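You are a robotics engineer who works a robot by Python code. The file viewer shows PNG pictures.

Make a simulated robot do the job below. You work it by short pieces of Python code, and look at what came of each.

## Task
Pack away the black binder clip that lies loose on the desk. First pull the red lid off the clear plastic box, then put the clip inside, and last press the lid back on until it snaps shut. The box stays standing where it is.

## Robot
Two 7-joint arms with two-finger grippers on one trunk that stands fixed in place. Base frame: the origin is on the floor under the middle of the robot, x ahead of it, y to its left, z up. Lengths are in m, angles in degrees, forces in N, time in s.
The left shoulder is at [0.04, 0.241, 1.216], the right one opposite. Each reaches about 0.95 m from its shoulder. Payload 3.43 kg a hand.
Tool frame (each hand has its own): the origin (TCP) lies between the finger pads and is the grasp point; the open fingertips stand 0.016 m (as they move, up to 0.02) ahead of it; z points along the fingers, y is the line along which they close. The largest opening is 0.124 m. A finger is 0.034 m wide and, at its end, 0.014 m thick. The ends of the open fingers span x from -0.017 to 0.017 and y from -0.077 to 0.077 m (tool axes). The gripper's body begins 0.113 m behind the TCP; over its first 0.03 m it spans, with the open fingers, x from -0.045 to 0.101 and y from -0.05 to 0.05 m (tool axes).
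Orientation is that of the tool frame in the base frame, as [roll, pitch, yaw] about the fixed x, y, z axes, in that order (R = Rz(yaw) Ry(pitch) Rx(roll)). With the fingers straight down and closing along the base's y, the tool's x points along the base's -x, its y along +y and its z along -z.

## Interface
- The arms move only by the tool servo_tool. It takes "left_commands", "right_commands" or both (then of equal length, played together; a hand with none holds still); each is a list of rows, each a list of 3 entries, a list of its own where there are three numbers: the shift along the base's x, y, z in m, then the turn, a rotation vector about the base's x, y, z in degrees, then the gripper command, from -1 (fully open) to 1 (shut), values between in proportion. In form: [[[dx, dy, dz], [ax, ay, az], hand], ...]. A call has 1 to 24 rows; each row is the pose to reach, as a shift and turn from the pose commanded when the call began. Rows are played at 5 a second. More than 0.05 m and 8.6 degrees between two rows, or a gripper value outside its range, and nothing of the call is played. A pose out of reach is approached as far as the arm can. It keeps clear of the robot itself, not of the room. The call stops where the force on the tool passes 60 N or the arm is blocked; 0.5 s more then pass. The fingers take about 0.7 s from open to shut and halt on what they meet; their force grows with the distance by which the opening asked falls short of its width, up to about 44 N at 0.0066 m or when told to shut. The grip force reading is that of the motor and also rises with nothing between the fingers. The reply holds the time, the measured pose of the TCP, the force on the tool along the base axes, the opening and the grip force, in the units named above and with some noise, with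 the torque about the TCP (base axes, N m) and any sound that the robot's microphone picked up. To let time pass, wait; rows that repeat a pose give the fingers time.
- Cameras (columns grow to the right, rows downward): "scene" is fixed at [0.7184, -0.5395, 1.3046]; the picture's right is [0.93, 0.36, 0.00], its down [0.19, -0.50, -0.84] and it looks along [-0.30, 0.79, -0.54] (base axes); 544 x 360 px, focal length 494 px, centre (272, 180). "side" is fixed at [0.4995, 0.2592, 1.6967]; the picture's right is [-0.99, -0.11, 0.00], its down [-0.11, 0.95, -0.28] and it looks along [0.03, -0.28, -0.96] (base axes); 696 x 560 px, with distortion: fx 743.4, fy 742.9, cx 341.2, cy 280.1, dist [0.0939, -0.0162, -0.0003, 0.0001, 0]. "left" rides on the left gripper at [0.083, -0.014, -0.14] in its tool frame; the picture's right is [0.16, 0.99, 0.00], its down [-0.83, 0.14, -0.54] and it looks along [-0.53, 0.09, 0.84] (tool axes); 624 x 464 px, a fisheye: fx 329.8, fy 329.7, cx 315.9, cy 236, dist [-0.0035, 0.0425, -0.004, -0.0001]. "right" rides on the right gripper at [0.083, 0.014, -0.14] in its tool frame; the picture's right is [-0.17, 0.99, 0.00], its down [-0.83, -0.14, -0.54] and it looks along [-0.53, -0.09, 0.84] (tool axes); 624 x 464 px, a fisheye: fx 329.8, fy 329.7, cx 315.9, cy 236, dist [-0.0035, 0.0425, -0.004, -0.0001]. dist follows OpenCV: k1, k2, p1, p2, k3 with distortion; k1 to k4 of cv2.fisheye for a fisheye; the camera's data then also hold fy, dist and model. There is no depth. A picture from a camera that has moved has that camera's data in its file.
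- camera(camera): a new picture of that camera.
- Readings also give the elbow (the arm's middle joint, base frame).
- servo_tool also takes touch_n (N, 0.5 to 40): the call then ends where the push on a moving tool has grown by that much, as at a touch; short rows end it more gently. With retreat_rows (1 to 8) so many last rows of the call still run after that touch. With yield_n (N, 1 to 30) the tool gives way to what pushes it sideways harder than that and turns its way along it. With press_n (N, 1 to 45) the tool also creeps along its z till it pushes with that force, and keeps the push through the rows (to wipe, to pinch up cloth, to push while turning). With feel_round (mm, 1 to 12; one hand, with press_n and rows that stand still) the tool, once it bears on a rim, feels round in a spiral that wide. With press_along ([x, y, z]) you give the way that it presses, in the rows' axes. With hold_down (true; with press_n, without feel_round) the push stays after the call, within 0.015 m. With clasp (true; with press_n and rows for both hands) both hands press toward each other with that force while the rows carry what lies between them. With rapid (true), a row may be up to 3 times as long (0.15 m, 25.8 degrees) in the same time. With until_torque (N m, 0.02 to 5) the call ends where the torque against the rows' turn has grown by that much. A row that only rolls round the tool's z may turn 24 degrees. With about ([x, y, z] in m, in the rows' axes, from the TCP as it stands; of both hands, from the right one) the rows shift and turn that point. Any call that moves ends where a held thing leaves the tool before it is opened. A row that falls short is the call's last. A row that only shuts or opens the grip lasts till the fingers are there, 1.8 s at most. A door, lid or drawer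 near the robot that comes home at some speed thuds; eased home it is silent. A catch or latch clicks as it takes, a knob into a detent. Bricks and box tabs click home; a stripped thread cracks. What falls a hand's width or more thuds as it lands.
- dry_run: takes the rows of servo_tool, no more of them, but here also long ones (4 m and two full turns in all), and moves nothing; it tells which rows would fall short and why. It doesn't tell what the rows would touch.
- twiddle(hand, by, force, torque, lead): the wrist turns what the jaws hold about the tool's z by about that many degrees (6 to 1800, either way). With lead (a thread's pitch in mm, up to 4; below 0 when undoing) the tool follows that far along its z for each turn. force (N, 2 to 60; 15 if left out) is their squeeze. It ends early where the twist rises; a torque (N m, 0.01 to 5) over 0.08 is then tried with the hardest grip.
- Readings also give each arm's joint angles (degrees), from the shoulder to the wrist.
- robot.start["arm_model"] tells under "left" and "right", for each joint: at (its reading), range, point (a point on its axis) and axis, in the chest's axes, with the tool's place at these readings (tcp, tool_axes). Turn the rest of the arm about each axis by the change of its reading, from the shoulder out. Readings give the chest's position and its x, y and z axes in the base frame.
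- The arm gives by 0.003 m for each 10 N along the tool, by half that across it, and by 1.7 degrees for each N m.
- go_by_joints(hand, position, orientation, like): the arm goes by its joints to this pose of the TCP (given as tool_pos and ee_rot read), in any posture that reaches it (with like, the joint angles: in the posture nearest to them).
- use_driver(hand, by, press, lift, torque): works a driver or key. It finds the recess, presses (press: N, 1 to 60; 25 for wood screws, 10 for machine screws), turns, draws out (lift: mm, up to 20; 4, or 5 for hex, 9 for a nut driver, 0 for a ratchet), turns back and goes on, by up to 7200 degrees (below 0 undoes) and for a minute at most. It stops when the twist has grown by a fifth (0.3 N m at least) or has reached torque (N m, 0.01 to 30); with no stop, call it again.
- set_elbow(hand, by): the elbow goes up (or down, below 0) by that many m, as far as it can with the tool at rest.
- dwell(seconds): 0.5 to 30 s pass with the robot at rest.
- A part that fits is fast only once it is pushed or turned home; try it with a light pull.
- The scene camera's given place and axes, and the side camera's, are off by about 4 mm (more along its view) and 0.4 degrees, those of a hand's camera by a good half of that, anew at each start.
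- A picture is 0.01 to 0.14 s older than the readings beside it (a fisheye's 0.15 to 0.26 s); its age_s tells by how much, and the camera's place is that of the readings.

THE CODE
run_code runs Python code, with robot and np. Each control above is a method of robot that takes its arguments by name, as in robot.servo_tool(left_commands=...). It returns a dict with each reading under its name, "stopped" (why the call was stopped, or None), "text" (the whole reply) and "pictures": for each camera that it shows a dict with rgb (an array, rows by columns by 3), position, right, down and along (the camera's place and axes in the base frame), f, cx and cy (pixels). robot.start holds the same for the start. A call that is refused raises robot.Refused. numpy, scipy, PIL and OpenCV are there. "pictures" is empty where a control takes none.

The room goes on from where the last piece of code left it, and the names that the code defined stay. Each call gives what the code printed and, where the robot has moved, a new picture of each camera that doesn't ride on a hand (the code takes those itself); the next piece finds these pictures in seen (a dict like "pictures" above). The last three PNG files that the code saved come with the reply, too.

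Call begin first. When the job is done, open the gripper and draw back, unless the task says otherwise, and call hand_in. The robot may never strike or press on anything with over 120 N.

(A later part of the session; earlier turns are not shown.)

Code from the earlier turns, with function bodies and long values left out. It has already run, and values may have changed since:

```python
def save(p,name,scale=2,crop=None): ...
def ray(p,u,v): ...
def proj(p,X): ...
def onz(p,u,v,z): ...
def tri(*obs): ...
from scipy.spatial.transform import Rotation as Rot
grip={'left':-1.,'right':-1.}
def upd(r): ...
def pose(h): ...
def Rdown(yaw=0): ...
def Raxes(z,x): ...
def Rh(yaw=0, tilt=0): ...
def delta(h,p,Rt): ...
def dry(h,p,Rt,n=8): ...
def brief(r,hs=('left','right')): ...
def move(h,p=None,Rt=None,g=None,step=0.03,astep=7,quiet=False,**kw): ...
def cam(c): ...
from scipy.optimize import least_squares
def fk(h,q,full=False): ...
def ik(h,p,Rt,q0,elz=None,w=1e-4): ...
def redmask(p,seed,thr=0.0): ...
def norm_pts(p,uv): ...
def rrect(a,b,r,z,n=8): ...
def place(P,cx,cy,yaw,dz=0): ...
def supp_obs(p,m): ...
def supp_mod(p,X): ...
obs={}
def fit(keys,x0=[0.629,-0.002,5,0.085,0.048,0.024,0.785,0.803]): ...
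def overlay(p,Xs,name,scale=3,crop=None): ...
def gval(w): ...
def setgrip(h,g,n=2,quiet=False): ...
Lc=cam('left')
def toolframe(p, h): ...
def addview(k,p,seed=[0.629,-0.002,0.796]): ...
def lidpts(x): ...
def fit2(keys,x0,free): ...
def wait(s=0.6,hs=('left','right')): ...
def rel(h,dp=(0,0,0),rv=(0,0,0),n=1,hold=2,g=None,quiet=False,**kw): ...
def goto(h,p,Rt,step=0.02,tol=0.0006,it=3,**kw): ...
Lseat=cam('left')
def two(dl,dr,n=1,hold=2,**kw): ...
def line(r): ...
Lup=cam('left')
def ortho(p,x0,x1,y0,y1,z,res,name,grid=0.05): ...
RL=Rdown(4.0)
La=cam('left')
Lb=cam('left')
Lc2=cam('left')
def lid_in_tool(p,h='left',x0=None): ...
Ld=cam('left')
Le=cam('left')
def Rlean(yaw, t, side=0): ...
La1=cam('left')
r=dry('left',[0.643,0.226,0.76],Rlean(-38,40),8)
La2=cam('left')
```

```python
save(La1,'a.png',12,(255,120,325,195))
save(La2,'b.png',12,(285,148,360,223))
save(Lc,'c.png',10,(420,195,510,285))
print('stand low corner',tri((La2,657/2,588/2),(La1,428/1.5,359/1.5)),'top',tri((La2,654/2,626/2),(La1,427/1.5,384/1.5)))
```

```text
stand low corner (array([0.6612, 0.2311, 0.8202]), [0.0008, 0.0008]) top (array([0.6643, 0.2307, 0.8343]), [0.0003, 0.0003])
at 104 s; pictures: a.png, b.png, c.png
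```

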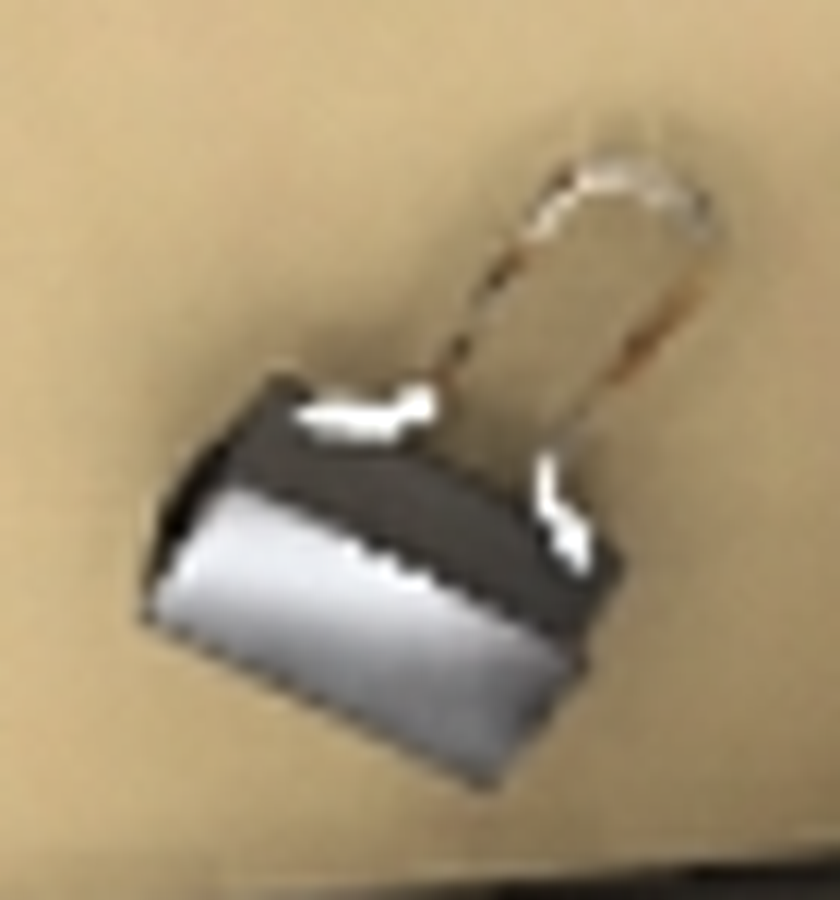

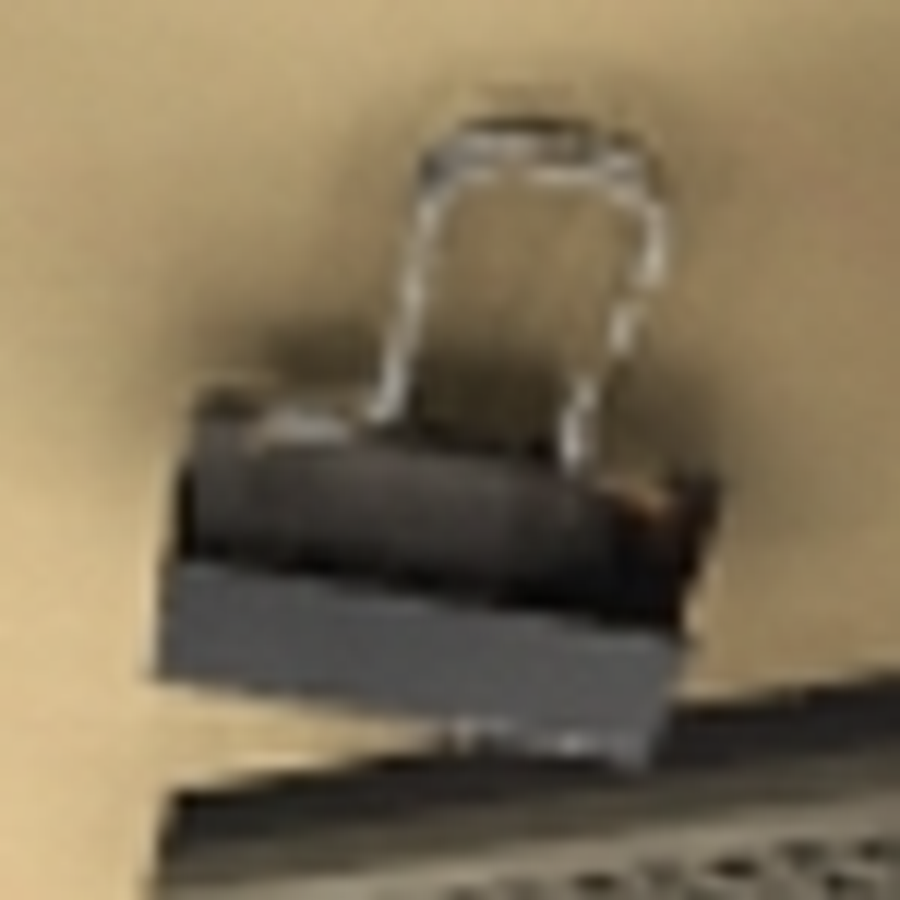

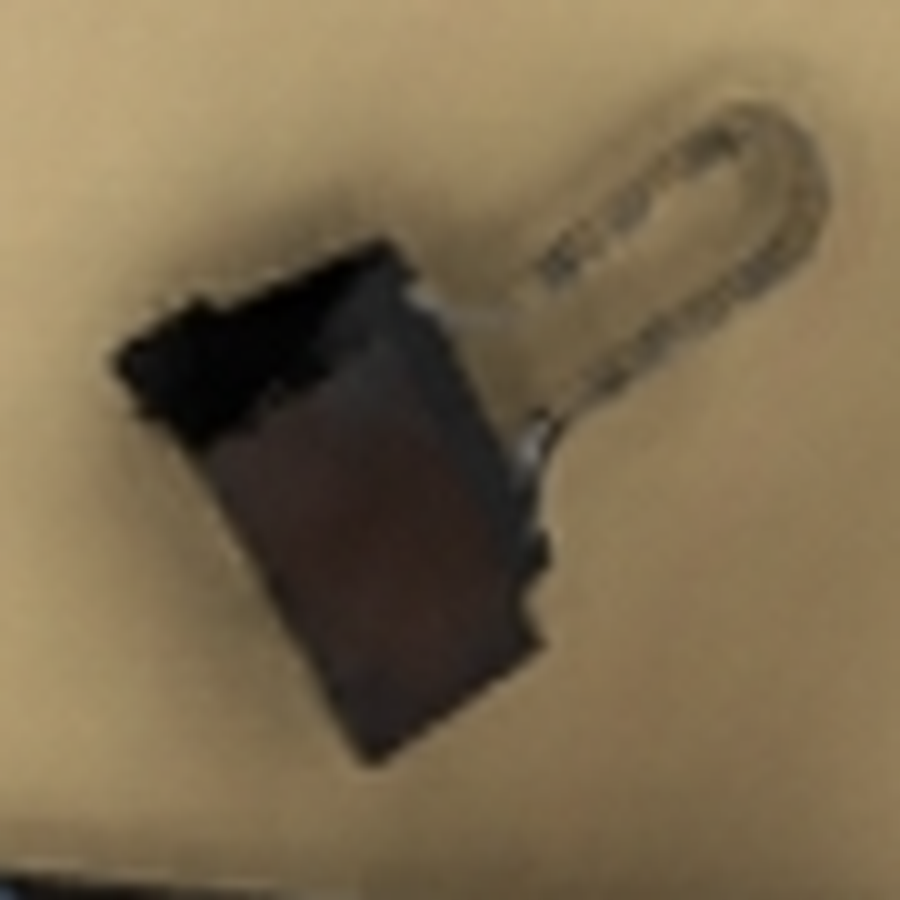

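```python
a=lambda u,v:(La1,255+u/12,120+v/12); b=lambda u,v:(La2,285+u/12,148+v/12); c=lambda u,v:(Lc,420+u/10,195+v/10)
C={}
for nm,o in {'back top -y':(a(145,618),b(158,678),c(195,447)),'back top +y':(a(490,793),b(645,765),c(370,770)),
 'front top -y':(a(228,487),b(162,562),c(350,355)),'front top +y':(a(587,668),b(688,640),c(545,643)),
 'lip -y':(a(278,372),b(200,397),c(385,237)),'lip +y':(a(627,570),b(722,487),c(550,550)),'handle':(a(630,165),b(540,135),c(800,130))}.items():
    C[nm],e=tri(*o);print(nm,C[nm],e)
d=(C['back top +y']-C['back top -y']+C['front top +y']-C['front top -y']+C['lip +y']-C['lip -y'])/3
print(d,np.linalg.norm(d),np.degrees(np.arctan2(d[1],d[0])))
def fingerpts(w):
    P=[]
    for s in (1,-1):
        for z in np.linspace(0.008,-0.115,30):
            yo=np.interp(z,[-0.105,0.005],[0.054,w/2+0.021]);hx=0.019 if z>-0.022 else 0.014
            for x in (-hx,hx):
                for y in (yo,yo-0.012,yo-0.022): P.append([x,s*y,z])
    for x in (-0.045,0,0.045):
        for y in (-0.052,0,0.052): P.append([x,y,-0.113])
    return np.array(P)
def standclear(X):
    u=Rot.from_euler('z',-4.8,degrees=True).apply(X-[0.660,0.229,0])
    dx=np.maximum(0,-u[:,0]);dy=np.maximum(0,np.maximum(-u[:,1],u[:,1]-0.08));dz=np.maximum(0,np.maximum(0.816-X[:,2],X[:,2]-0.835))
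    return np.sqrt(dx**2+dy**2+dz**2).min()
cc=np.mean([C[k] for k in C if k!='handle'],0);print(cc)
for yaw in (-38,-32):
  for t in (25,30,35,40,45):
    Rt=Rlean(yaw,t);low=Rt.apply([0.009,0,0.010]);tcp=np.array([cc[0],cc[1],0.738+0.010])-low
    print(yaw,t,tcp,round(standclear(Rt.apply(fingerpts(0.046))+tcp),4))
```

```text
back top -y [0.6391 0.2087 0.7551] [0.0011, 0.0019, 0.003]
back top +y [0.6595 0.2334 0.7558] [0.0007, 0.0016, 0.0022]
front top -y [0.6292 0.2165 0.7531] [0.0006, 0.0009, 0.0014]
front top +y [0.6475 0.2426 0.754 ] [0.0012, 0.0011, 0.0021]
lip -y [0.6245 0.2204 0.7447] [0.0005, 0.0013, 0.0018]
lip +y [0.6448 0.2454 0.7454] [0.0013, 0.0011, 0.0021]
handle [0.6098 0.2503 0.7411] [0.001, 0.002, 0.0018]
[0.0197 0.0253 0.0008] 0.032010304203135005 52.11252826626481
[0.6408 0.2278 0.7513]
-38 25 [0.6439 0.2254 0.7609] 0.0
-38 30 [0.643  0.2261 0.7612] 0.0
-38 35 [0.6421 0.2268 0.7614] 0.0009
-38 40 [0.6411 0.2275 0.7614] 0.0047
-38 45 [0.6402 0.2283 0.7614] 0.0094
-32 25 [0.6441 0.2257 0.7609] 0.0
-32 30 [0.6431 0.2263 0.7612] 0.0
-32 35 [0.6422 0.227  0.7614] 0.0048
-32 40 [0.6412 0.2276 0.7614] 0.0096
-32 45 [0.6402 0.2282 0.7614] 0.0143
at 104 s; pictures: none, as the robot has not moved
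```

```python
RG=Rlean(-35,42)
grip['left']=gval(0.047)
goto('left',[0.612,0.2485,0.782],RG,step=0.012,it=1,touch_n=3)
Lg1=cam('left');save(Lg1,'l.png',4,(230,130,420,330))
r=goto('left',[0.640,0.2285,0.766],RG,step=0.004,it=1,touch_n=2.5)
Lg2=cam('left');save(Lg2,'l2.png',4,(230,130,420,330))
save(cam('scene'),'s.png',7,(310,130,450,250))
```

```text
t 107.0 stopped: None
  left [0.612, 0.2484, 0.7829] [-180.0, 41.6, 145.0] F [0.6, -0.9, -0.2] M [-0.04, 0.05, -0.02] w 0.0472 gf 0.0
  | left joints allow a turn about the tool's z of: [290.0, -190.0]
t 110.8 stopped: None
  left [0.6397, 0.2297, 0.7669] [179.9, 42.3, 144.9] F [0.1, 0.6, -0.1] M [0.02, 0.0, 0.0] w 0.0472 gf 0.0
  | left joints allow a turn about the tool's z of: [310.0, -200.0]
at 111 s; pictures: scene, side, l.png, l2.png, s.png
```

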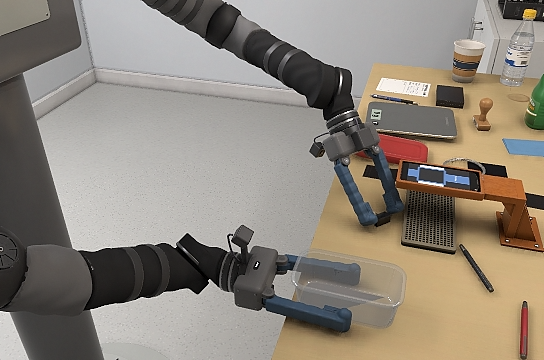

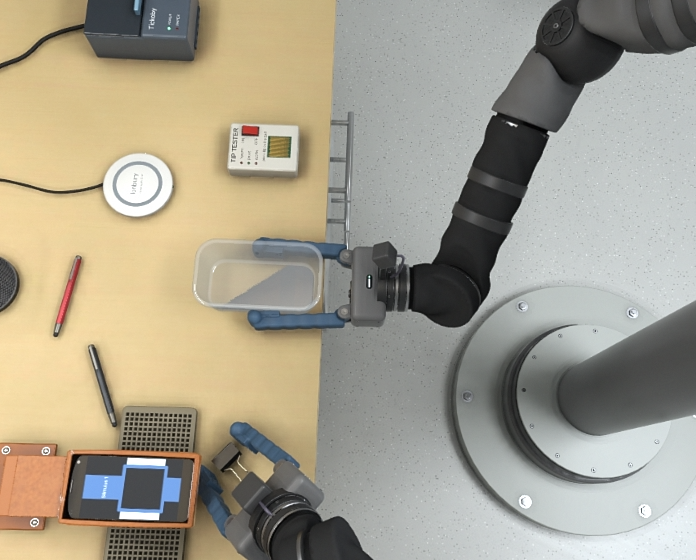

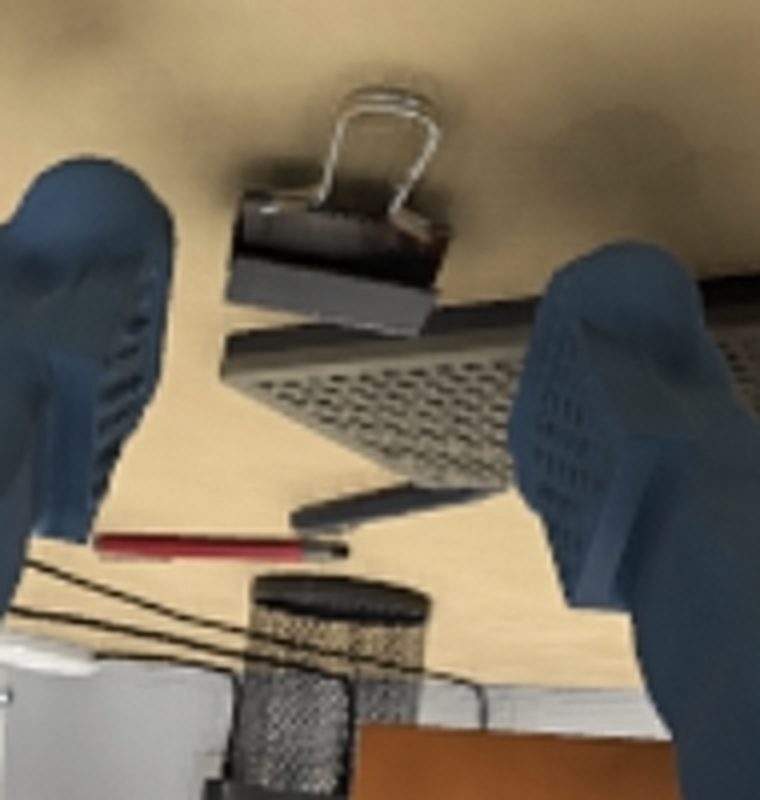

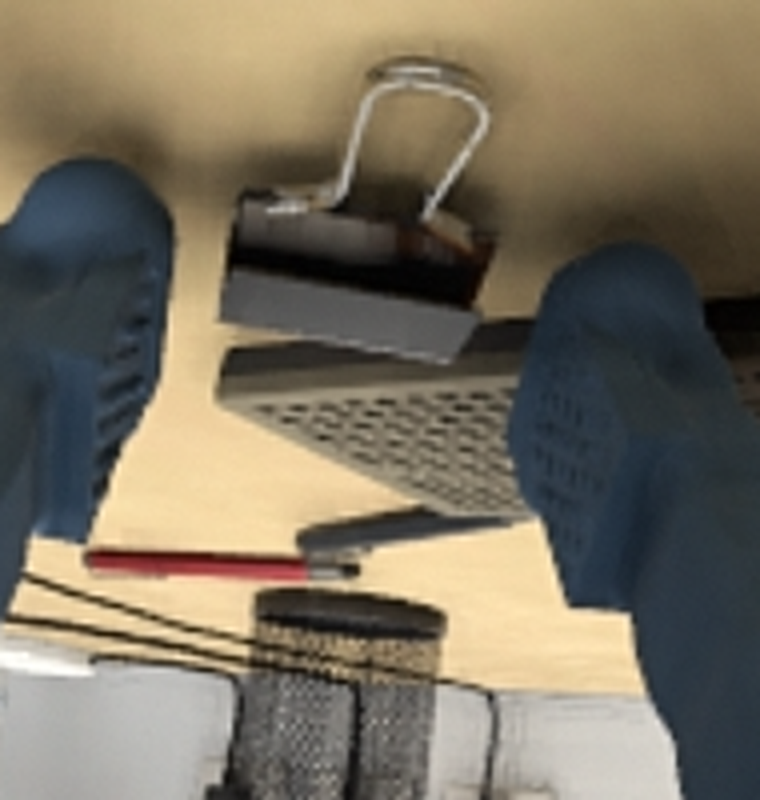

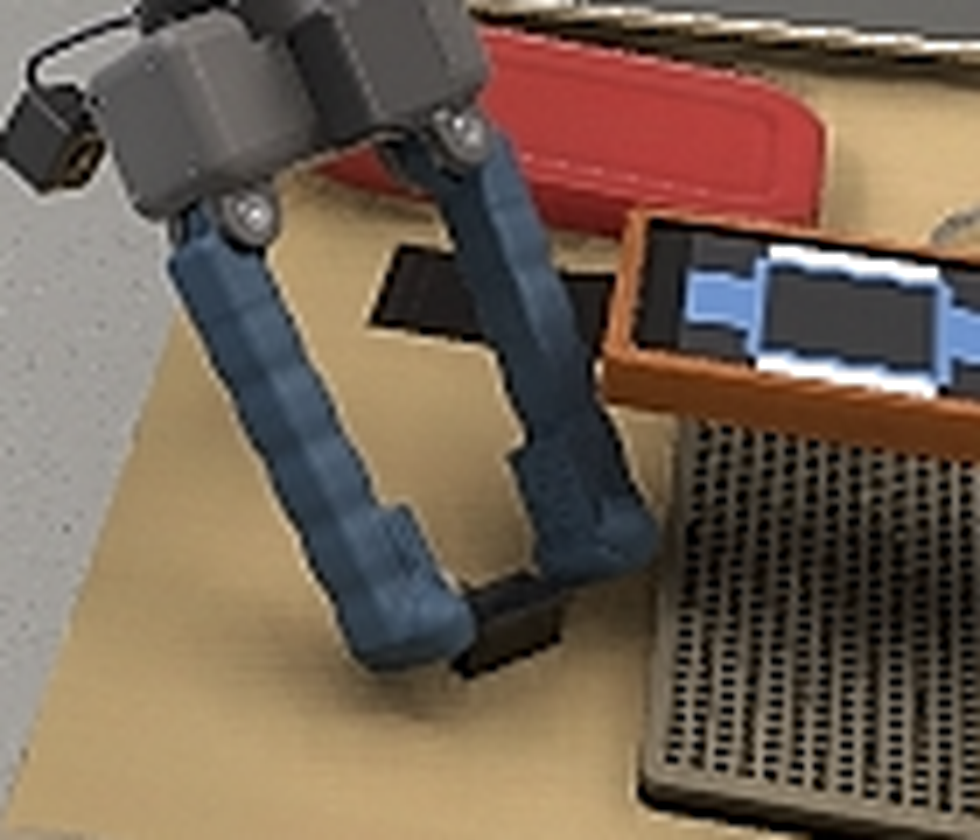

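```python
r=rel('left',(-0.0008,0.0003,-0.010),n=10,hold=1,touch_n=2)
r=rel('left',(0,0,0.0012),n=1,hold=2)
for w in (0.038,0.033,0.029,0.025,0.021):
    r=setgrip('left',gval(w),2,True)
    print(w,r['left_gripper_width'],r['left_grip_force'],r['left_force'],r['left_tool_pos'])
    if r['left_grip_force']>14: break
Lg3=cam('left');save(Lg3,'l2.png',4,(230,130,420,330))
save(cam('scene'),'s.png',7,(310,130,450,250))
```

```text
t 112.6 stopped: stopped in row 6 (left hand): the force on the tool changed by as much as was asked; the commanded pose now lies on the row's line, as far along as the tool got
  left [0.6417, 0.2292, 0.7642] [180.0, 42.3, 144.9] F [0.2, -0.4, 0.9] M [-0.01, -0.01, -0.04] w 0.0472 gf 0.1
  | left joints allow a turn about the tool's z of: [310.0, -200.0]
  | stopped in row 6 (left hand): the force on the tool changed by as much as was asked; the commanded pose now lies on the row's line, as far along as the tool got
t 113.2 stopped: None
  left [0.6406, 0.2288, 0.764] [180.0, 42.3, 144.9] F [1.3, 0.0, -0.2] M [-0.02, 0.0, 0.0] w 0.0472 gf 0.0
  | left joints allow a turn about the tool's z of: [310.0, -200.0]
0.038 0.0376 0.0 [-0.2, 0.6, 0.7] [0.6405, 0.2287, 0.764]
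0.033 0.0328 0.0 [0.6, 0.0, -0.1] [0.6405, 0.2287, 0.764]
0.029 0.0326 15.2 [-0.6, 0.1, -0.8] [0.6405, 0.2287, 0.7639]
at 116 s; pictures: scene, side, l2.png, s.png
```

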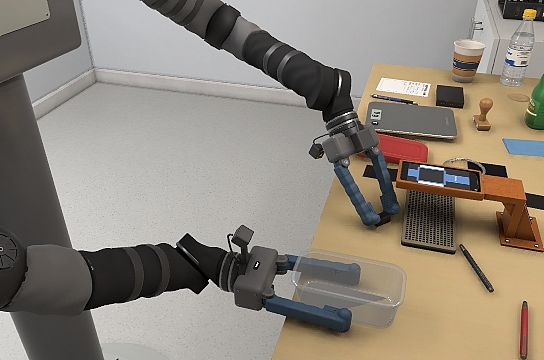

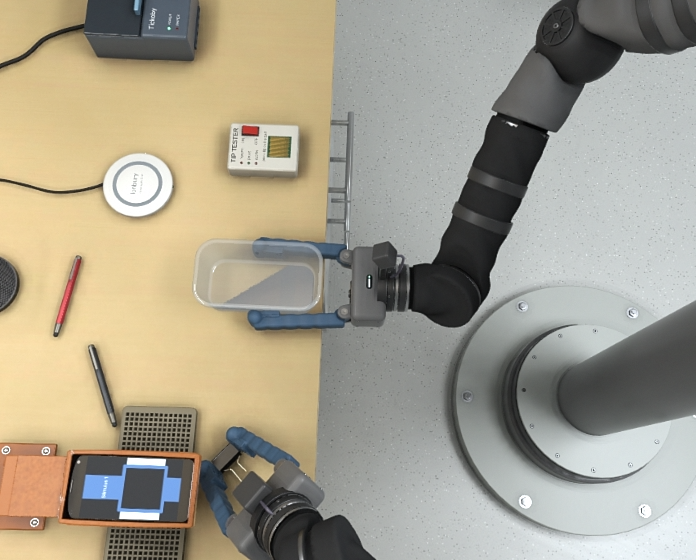

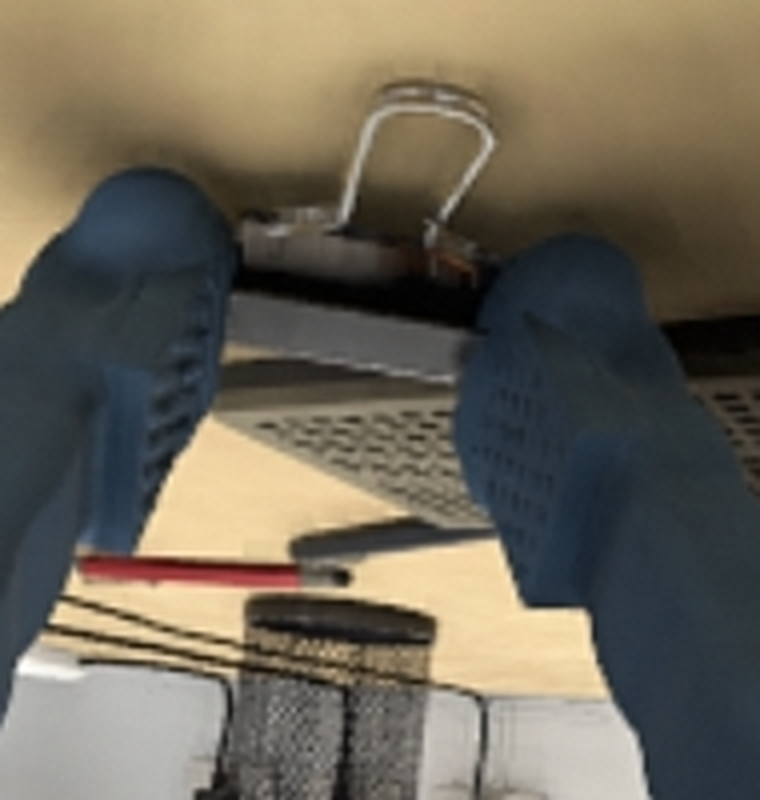

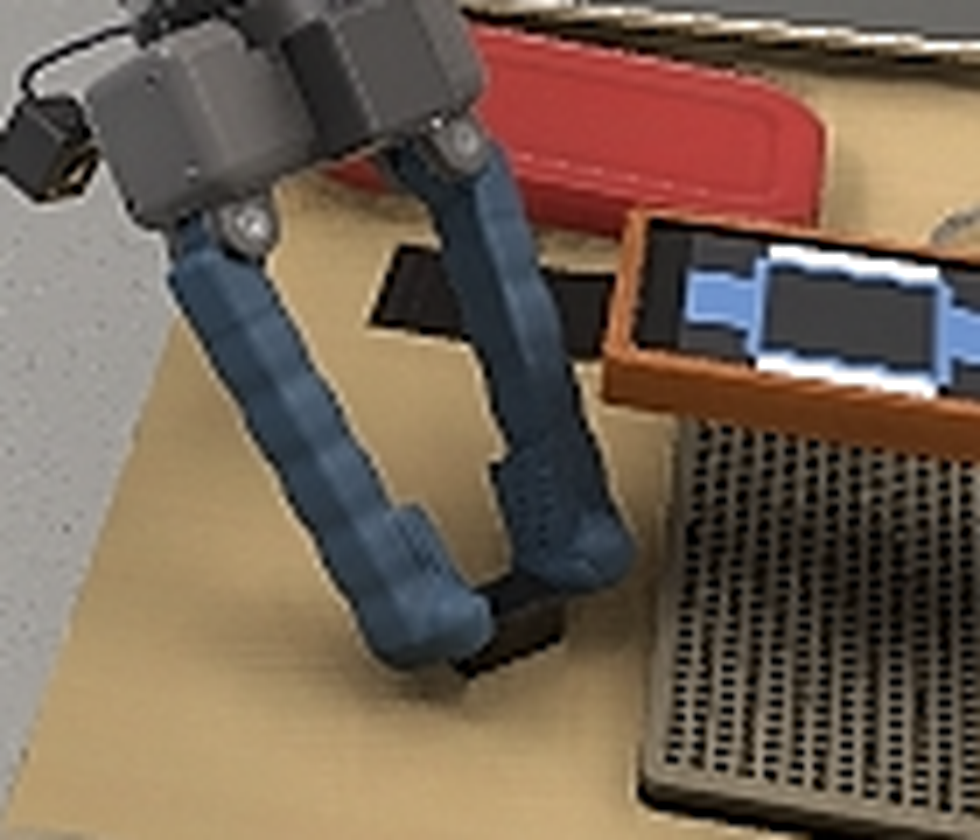

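```python
r=rel('left',(-0.002,0.0014,0.004),n=2,hold=2,g=gval(0.0255))
r=rel('left',(-0.035,0.005,0.012),n=8,hold=2,touch_n=5)
Lg4=cam('left');save(Lg4,'l2.png',4,(230,130,420,330))
save(cam('scene'),'s.png',7,(290,120,430,240))
```

```text
t 116.8 stopped: None
  left [0.6386, 0.2288, 0.7699] [179.9, 42.3, 145.5] F [0.2, -0.9, -0.9] M [0.01, 0.01, 0.02] w 0.0326 gf 32.5
  | left joints allow a turn about the tool's z of: [300.0, -200.0]
t 119.1 stopped: None
  left [0.6035, 0.2345, 0.781] [179.9, 42.3, 145.5] F [0.9, -0.8, 0.2] M [0.05, -0.02, 0.02] w 0.0326 gf 32.5
  | left joints allow a turn about the tool's z of: [290.0, -190.0]
at 119 s; pictures: scene, side, l2.png, s.png
```

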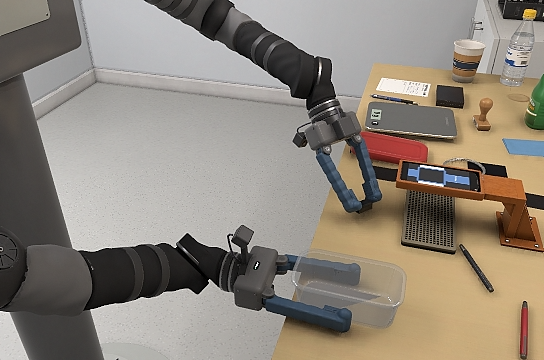

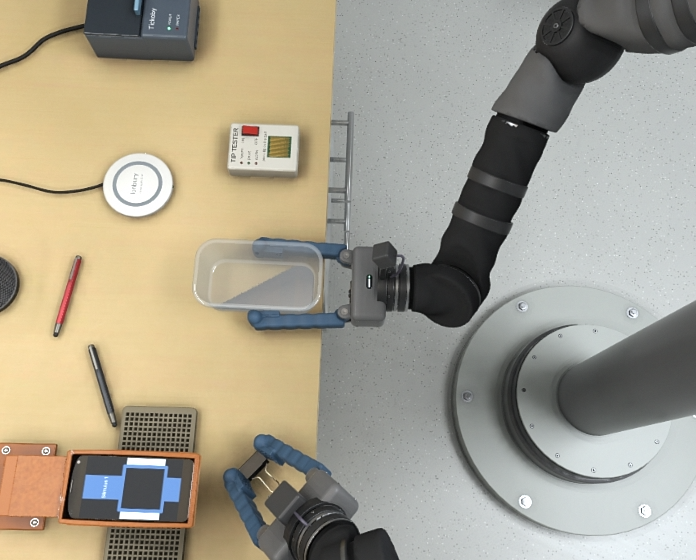

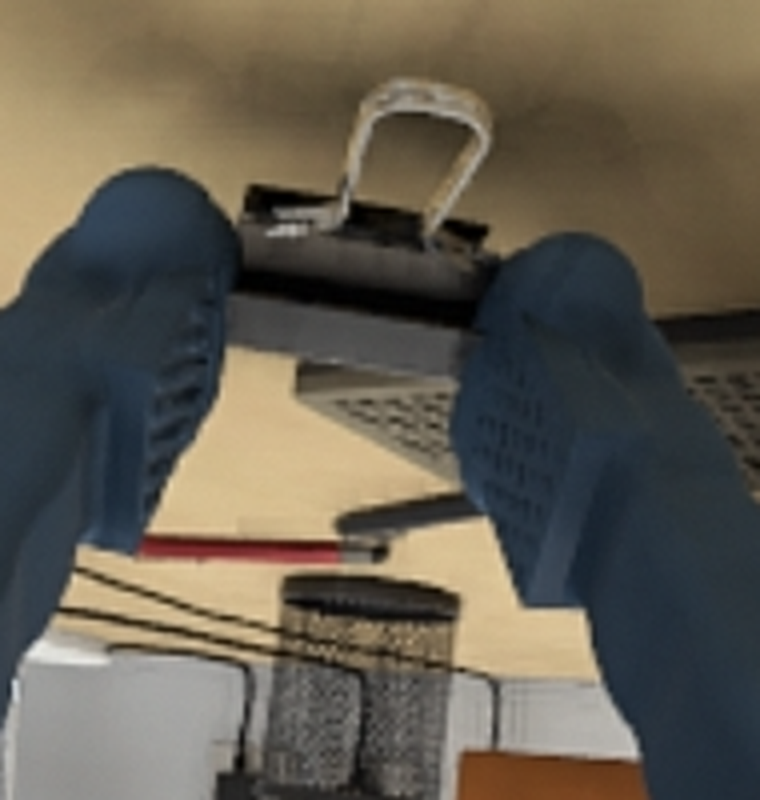

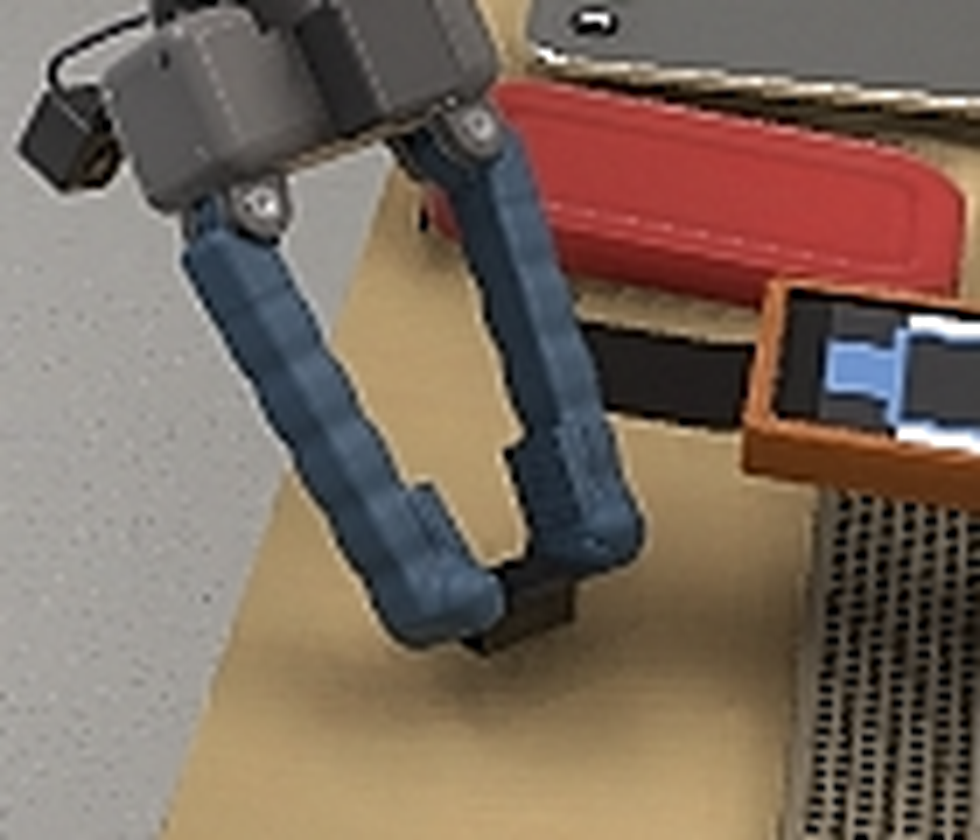

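```python
goto('left',[0.585,0.20,0.85],RG,step=0.015,it=0)
RP=Rlean(-86,5)
r=dry('left',[0.634,-0.008,0.85],RP,10)
goto('left',[0.60,0.12,0.87],Rlean(-65,15),step=0.015,it=0)
goto('left',[0.634,-0.008,0.85],RP,step=0.015,it=1)
Lp=cam('left');save(Lp,'l.png',2)
Rp=cam('right');save(Rp,'r.png',2)
```

```text
t 120.9 stopped: None
  left [0.5832, 0.2001, 0.8496] [-179.9, 41.7, 144.5] F [0.9, -0.2, 0.0] M [0.01, 0.02, -0.03] w 0.0326 gf 32.2
  | left joints allow a turn about the tool's z of: [270.0, -170.0]
every row is in reach
t 122.8 stopped: None
  left [0.6015, 0.1212, 0.869] [-179.9, 15.1, 115.4] F [0.6, -0.3, 0.7] M [0.03, 0.01, -0.01] w 0.0326 gf 32.1
  | left joints allow a turn about the tool's z of: [190.0, -160.0]
t 126.5 stopped: None
  left [0.6354, -0.0087, 0.8509] [-179.8, 4.8, 93.9] F [-0.1, 0.5, 0.2] M [-0.01, 0.0, 0.01] w 0.0326 gf 32.1
  | left joints allow a turn about the tool's z of: [160.0, -180.0]
at 126 s; pictures: scene, side, l.png, r.png
```

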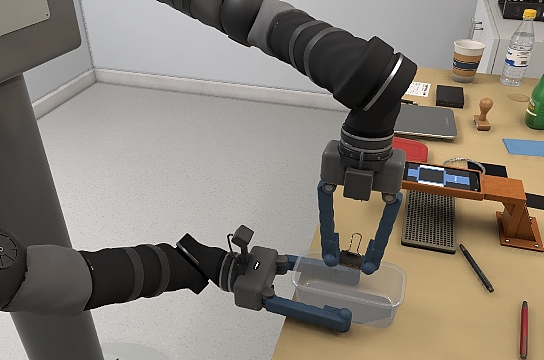

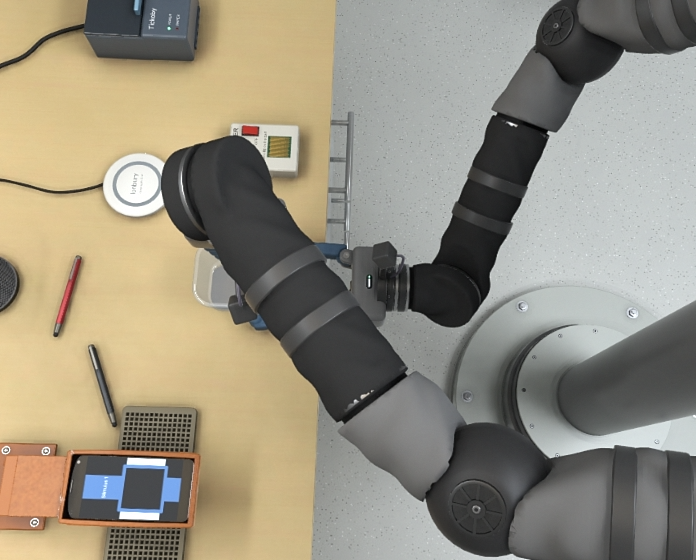

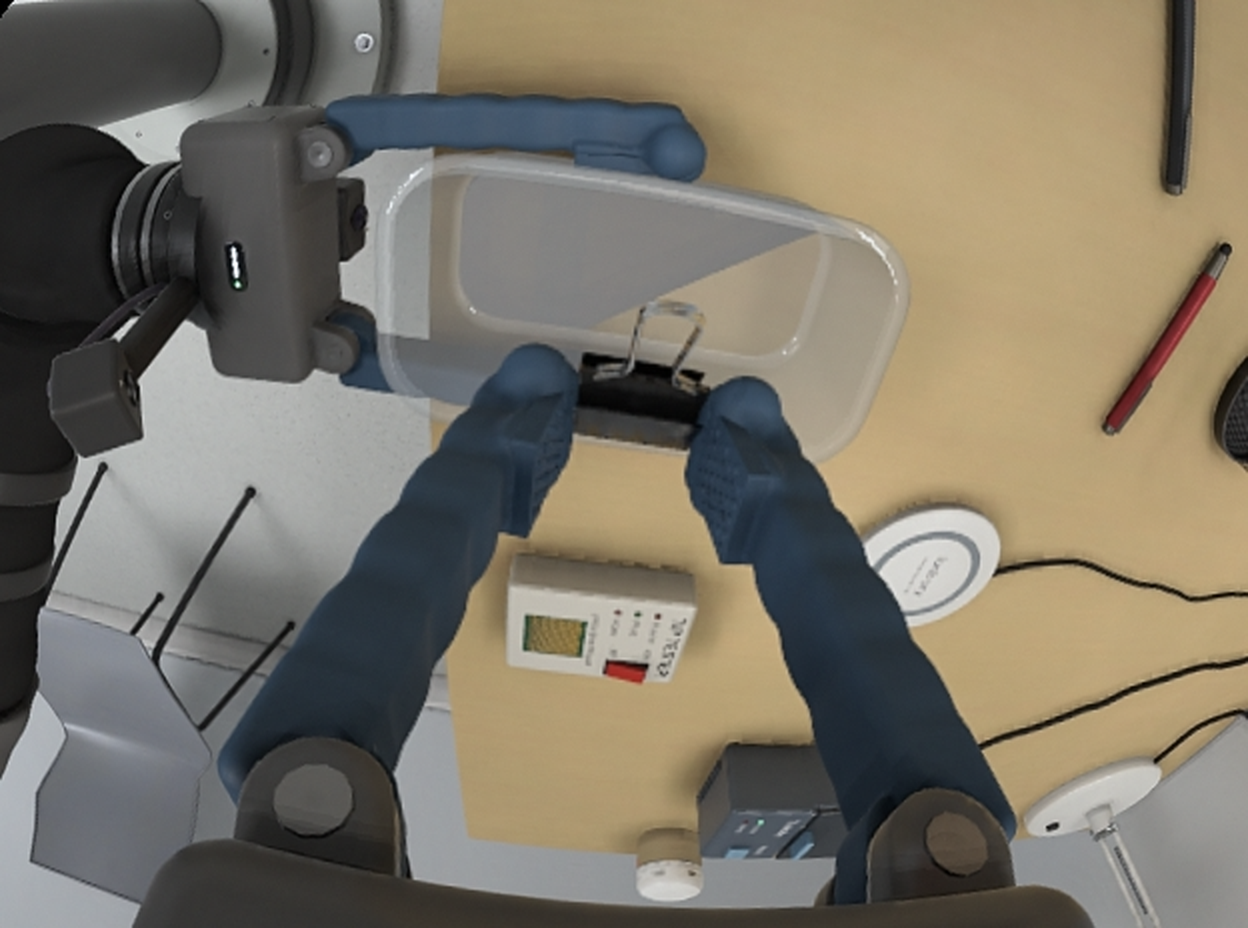

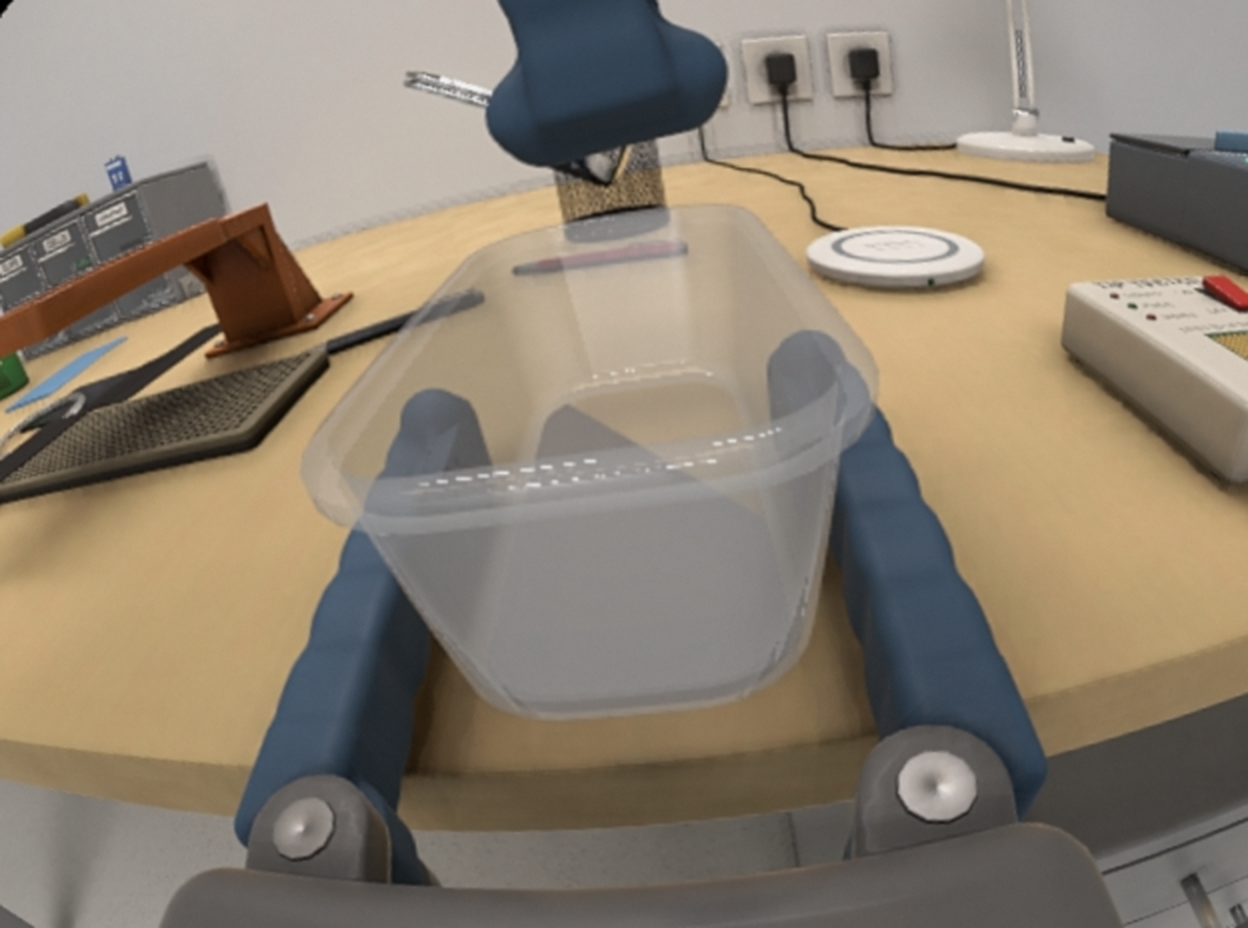

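```python
def onx(p,u,v,x):
    o,d=ray(p,u,v);return o+d*(x-o[0])/d[0]
print('handle',onx(Rp,405/2,78/2,0.632),'finger',onx(Rp,727/2,75/2,0.61),'low',onx(Rp,607/2,185/2,0.62))
print('box rim',onx(Rp,302/2,470/2,0.575),onx(Rp,878/2,385/2,0.58))
r=goto('left',[0.635,-0.008,0.795],RP,step=0.005,it=1,touch_n=2.5)
save(cam('right'),'r.png',3,(130,60,470,380))
save(cam('left'),'l.png',2)
```

```text
handle [0.632  0.0362 0.8543] finger [ 0.61   -0.0293  0.8411] low [ 0.62  -0.004  0.823]
box rim [0.575  0.0523 0.7926] [ 0.58   -0.0457  0.7938]
t 130.6 stopped: None
  left [0.6356, -0.0064, 0.7948] [-179.7, 4.9, 94.3] F [0.3, -0.5, -0.1] M [0.0, 0.01, 0.01] w 0.0326 gf 32.4
  | left joints allow a turn about the tool's z of: [160.0, -180.0]
at 131 s; pictures: scene, side, r.png, l.png
```

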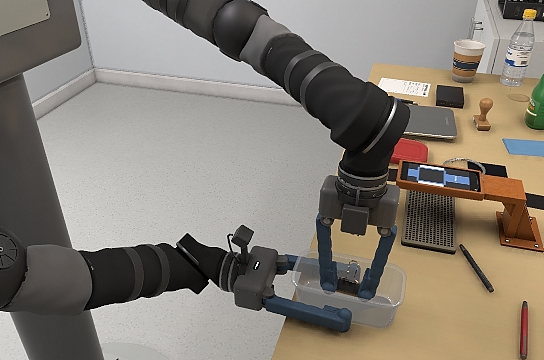

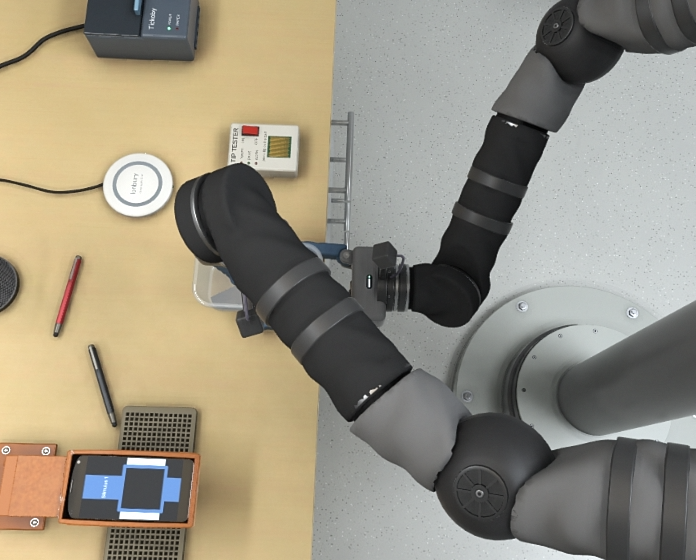

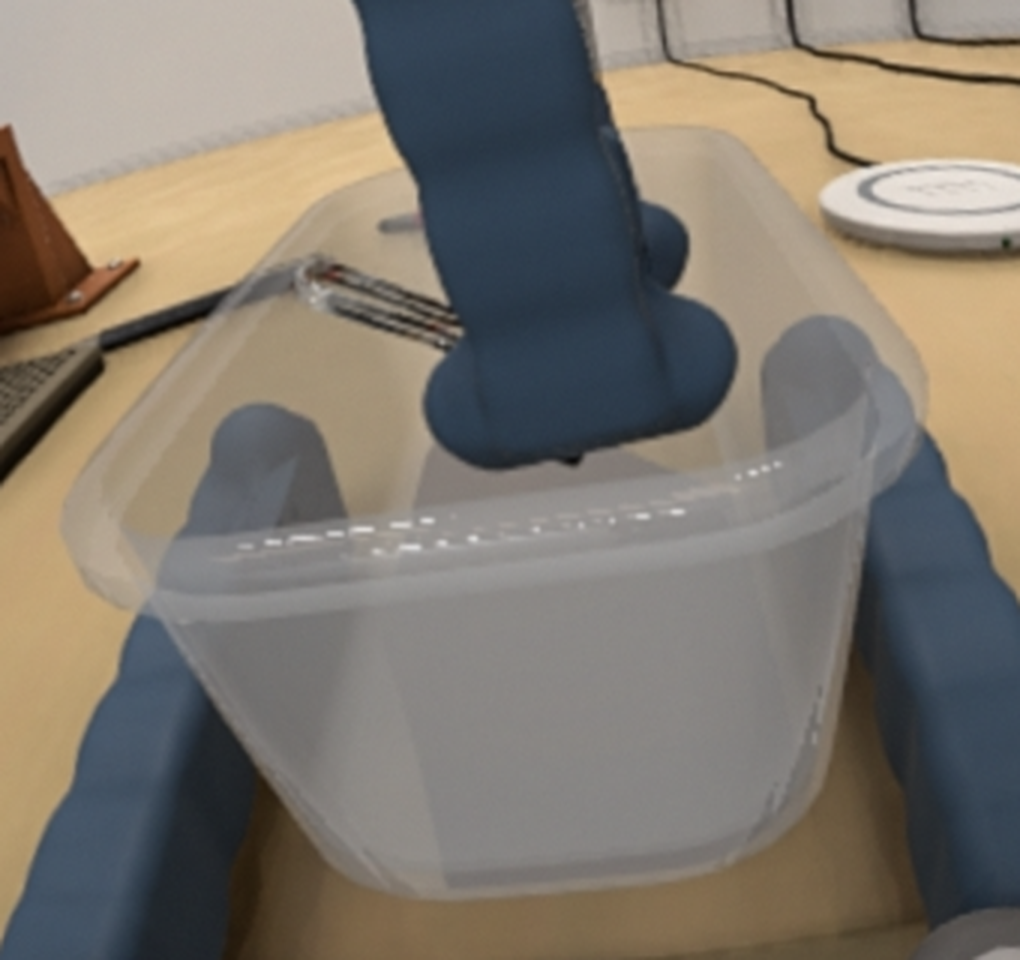

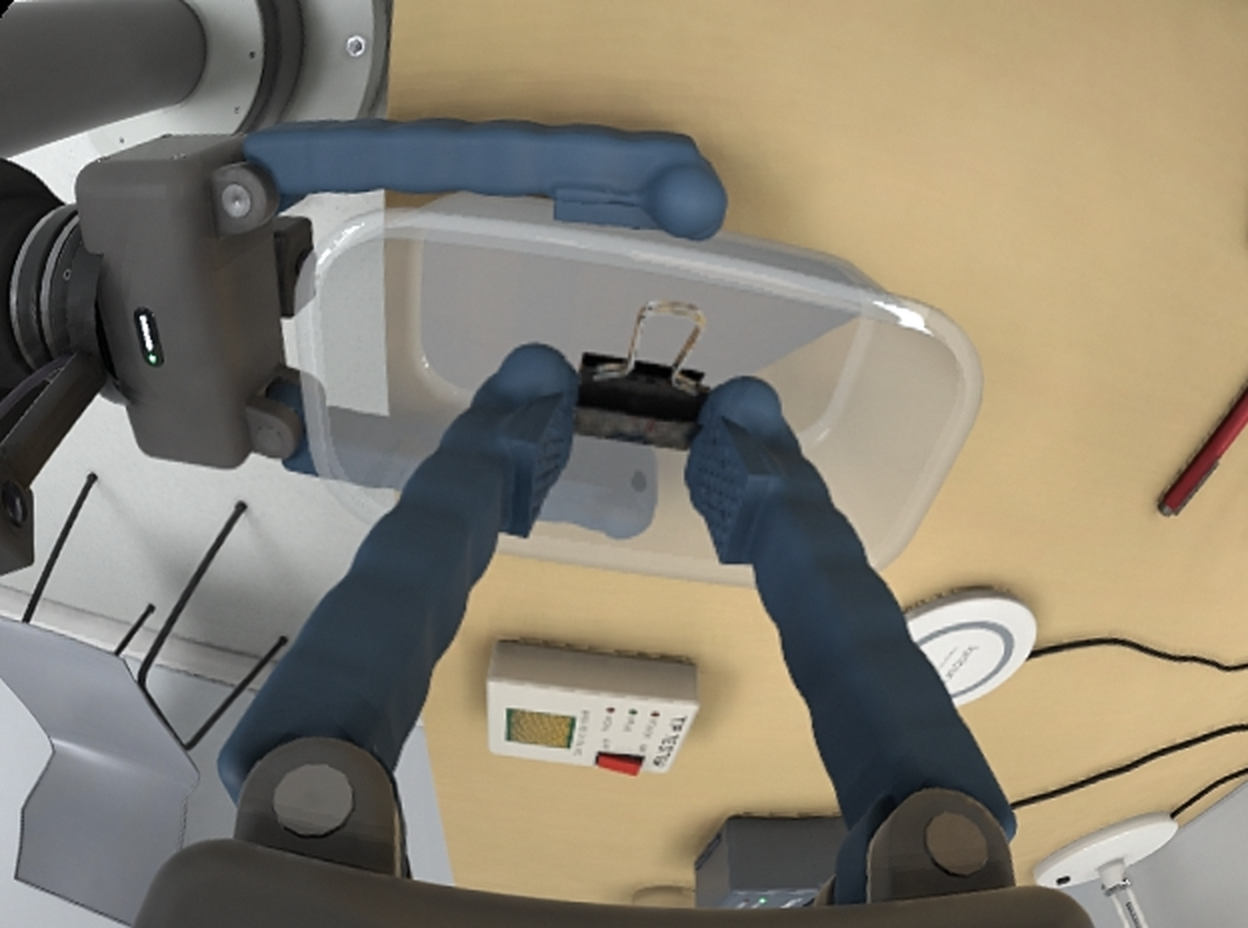

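```python
r=rel('left',(0,-0.0015,-0.029),n=20,hold=1,touch_n=2)
print(r['right_force'])
save(cam('right'),'r.png',3,(130,60,470,380))
```

```text
t 134.5 stopped: stopped in row 17 (left hand): the force on the tool changed by as much as was asked; the commanded pose now lies on the row's line, as far along as the tool got
  left [0.6352, -0.0075, 0.7727] [-179.8, 4.9, 94.3] F [-0.1, 0.0, 0.7] M [0.04, 0.0, 0.02] w 0.0326 gf 32.1
  | left joints allow a turn about the tool's z of: [150.0, -180.0]
  | stopped in row 17 (left hand): the force on the tool changed by as much as was asked; the commanded pose now lies on the row's line, as far along as the tool got
[-0.1, 0.8, -0.9]
at 135 s; pictures: scene, side, r.png
```

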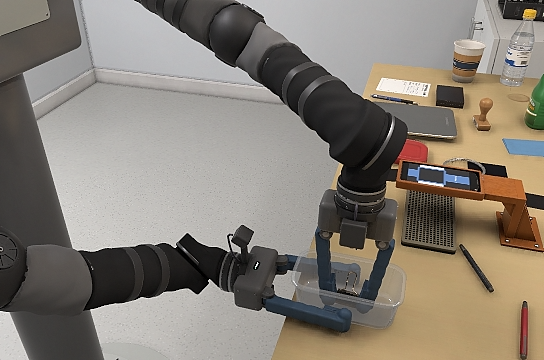

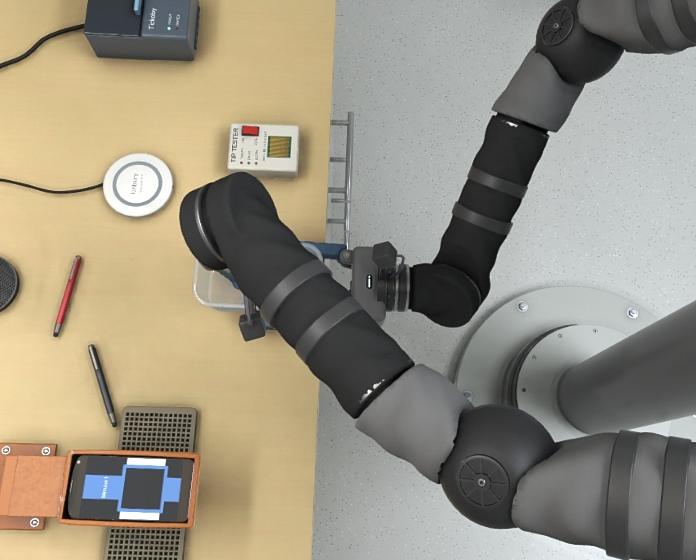

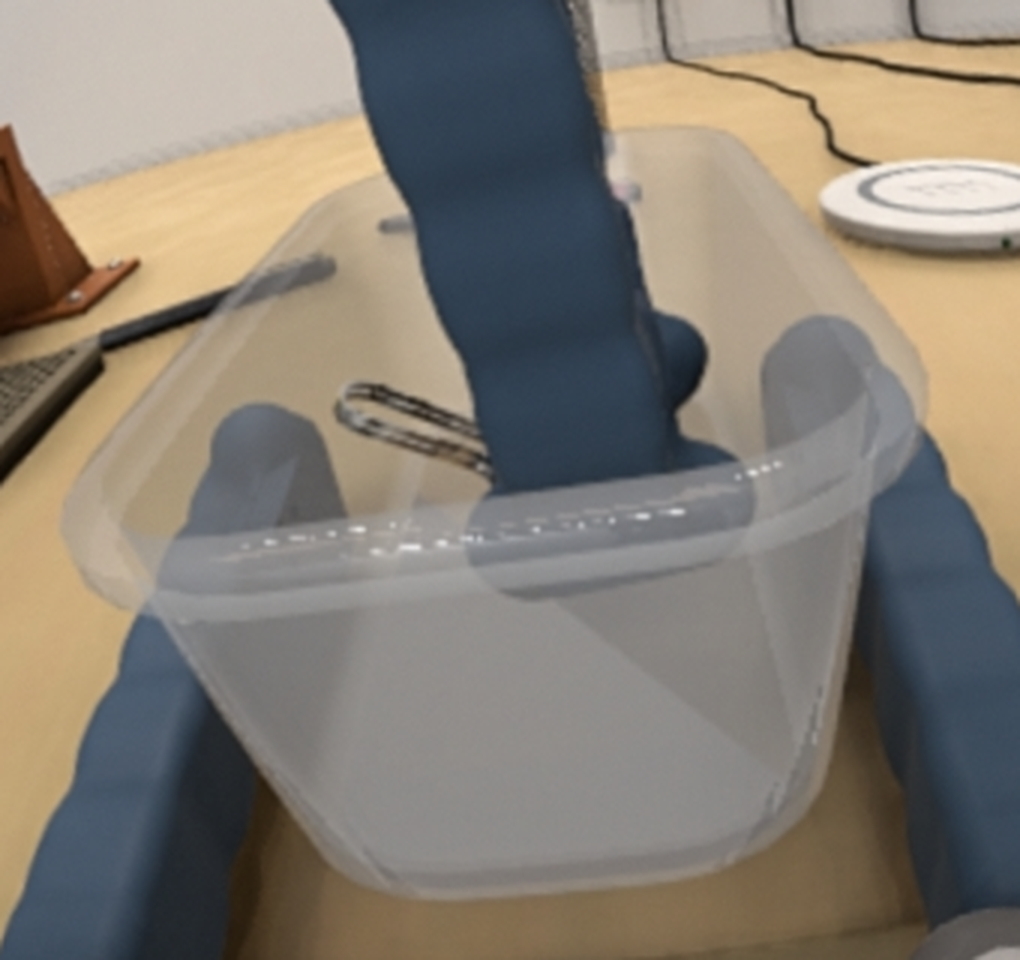

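```python
r=setgrip('left',gval(0.034),2);r=setgrip('left',gval(0.044),3)
r=rel('left',(0,0.002,0.085),n=12,hold=2,touch_n=4)
save(cam('left'),'l.png',2)
save(cam('right'),'r.png',3,(130,60,470,380))
```

```text
t 135.4 stopped: None
  left [0.6347, -0.0078, 0.7735] [-179.7, 4.9, 94.3] F [0.7, 0.5, -0.3] M [0.01, 0.0, -0.02] w 0.0336 gf 0.0
  | left joints allow a turn about the tool's z of: [150.0, -180.0]
t 136.4 stopped: None
  left [0.6348, -0.0079, 0.7735] [-179.7, 4.9, 94.3] F [0.1, -0.9, 0.3] M [0.03, 0.02, 0.0] w 0.0434 gf 0.0
  | left joints allow a turn about the tool's z of: [150.0, -180.0]
t 140.3 stopped: None
  left [0.6357, -0.0066, 0.8561] [-179.8, 4.9, 94.3] F [-0.4, 0.0, 0.0] M [0.04, 0.01, 0.0] w 0.0434 gf 0.0
  | left joints allow a turn about the tool's z of: [170.0, -180.0]
at 140 s; pictures: scene, side, l.png, r.png
```

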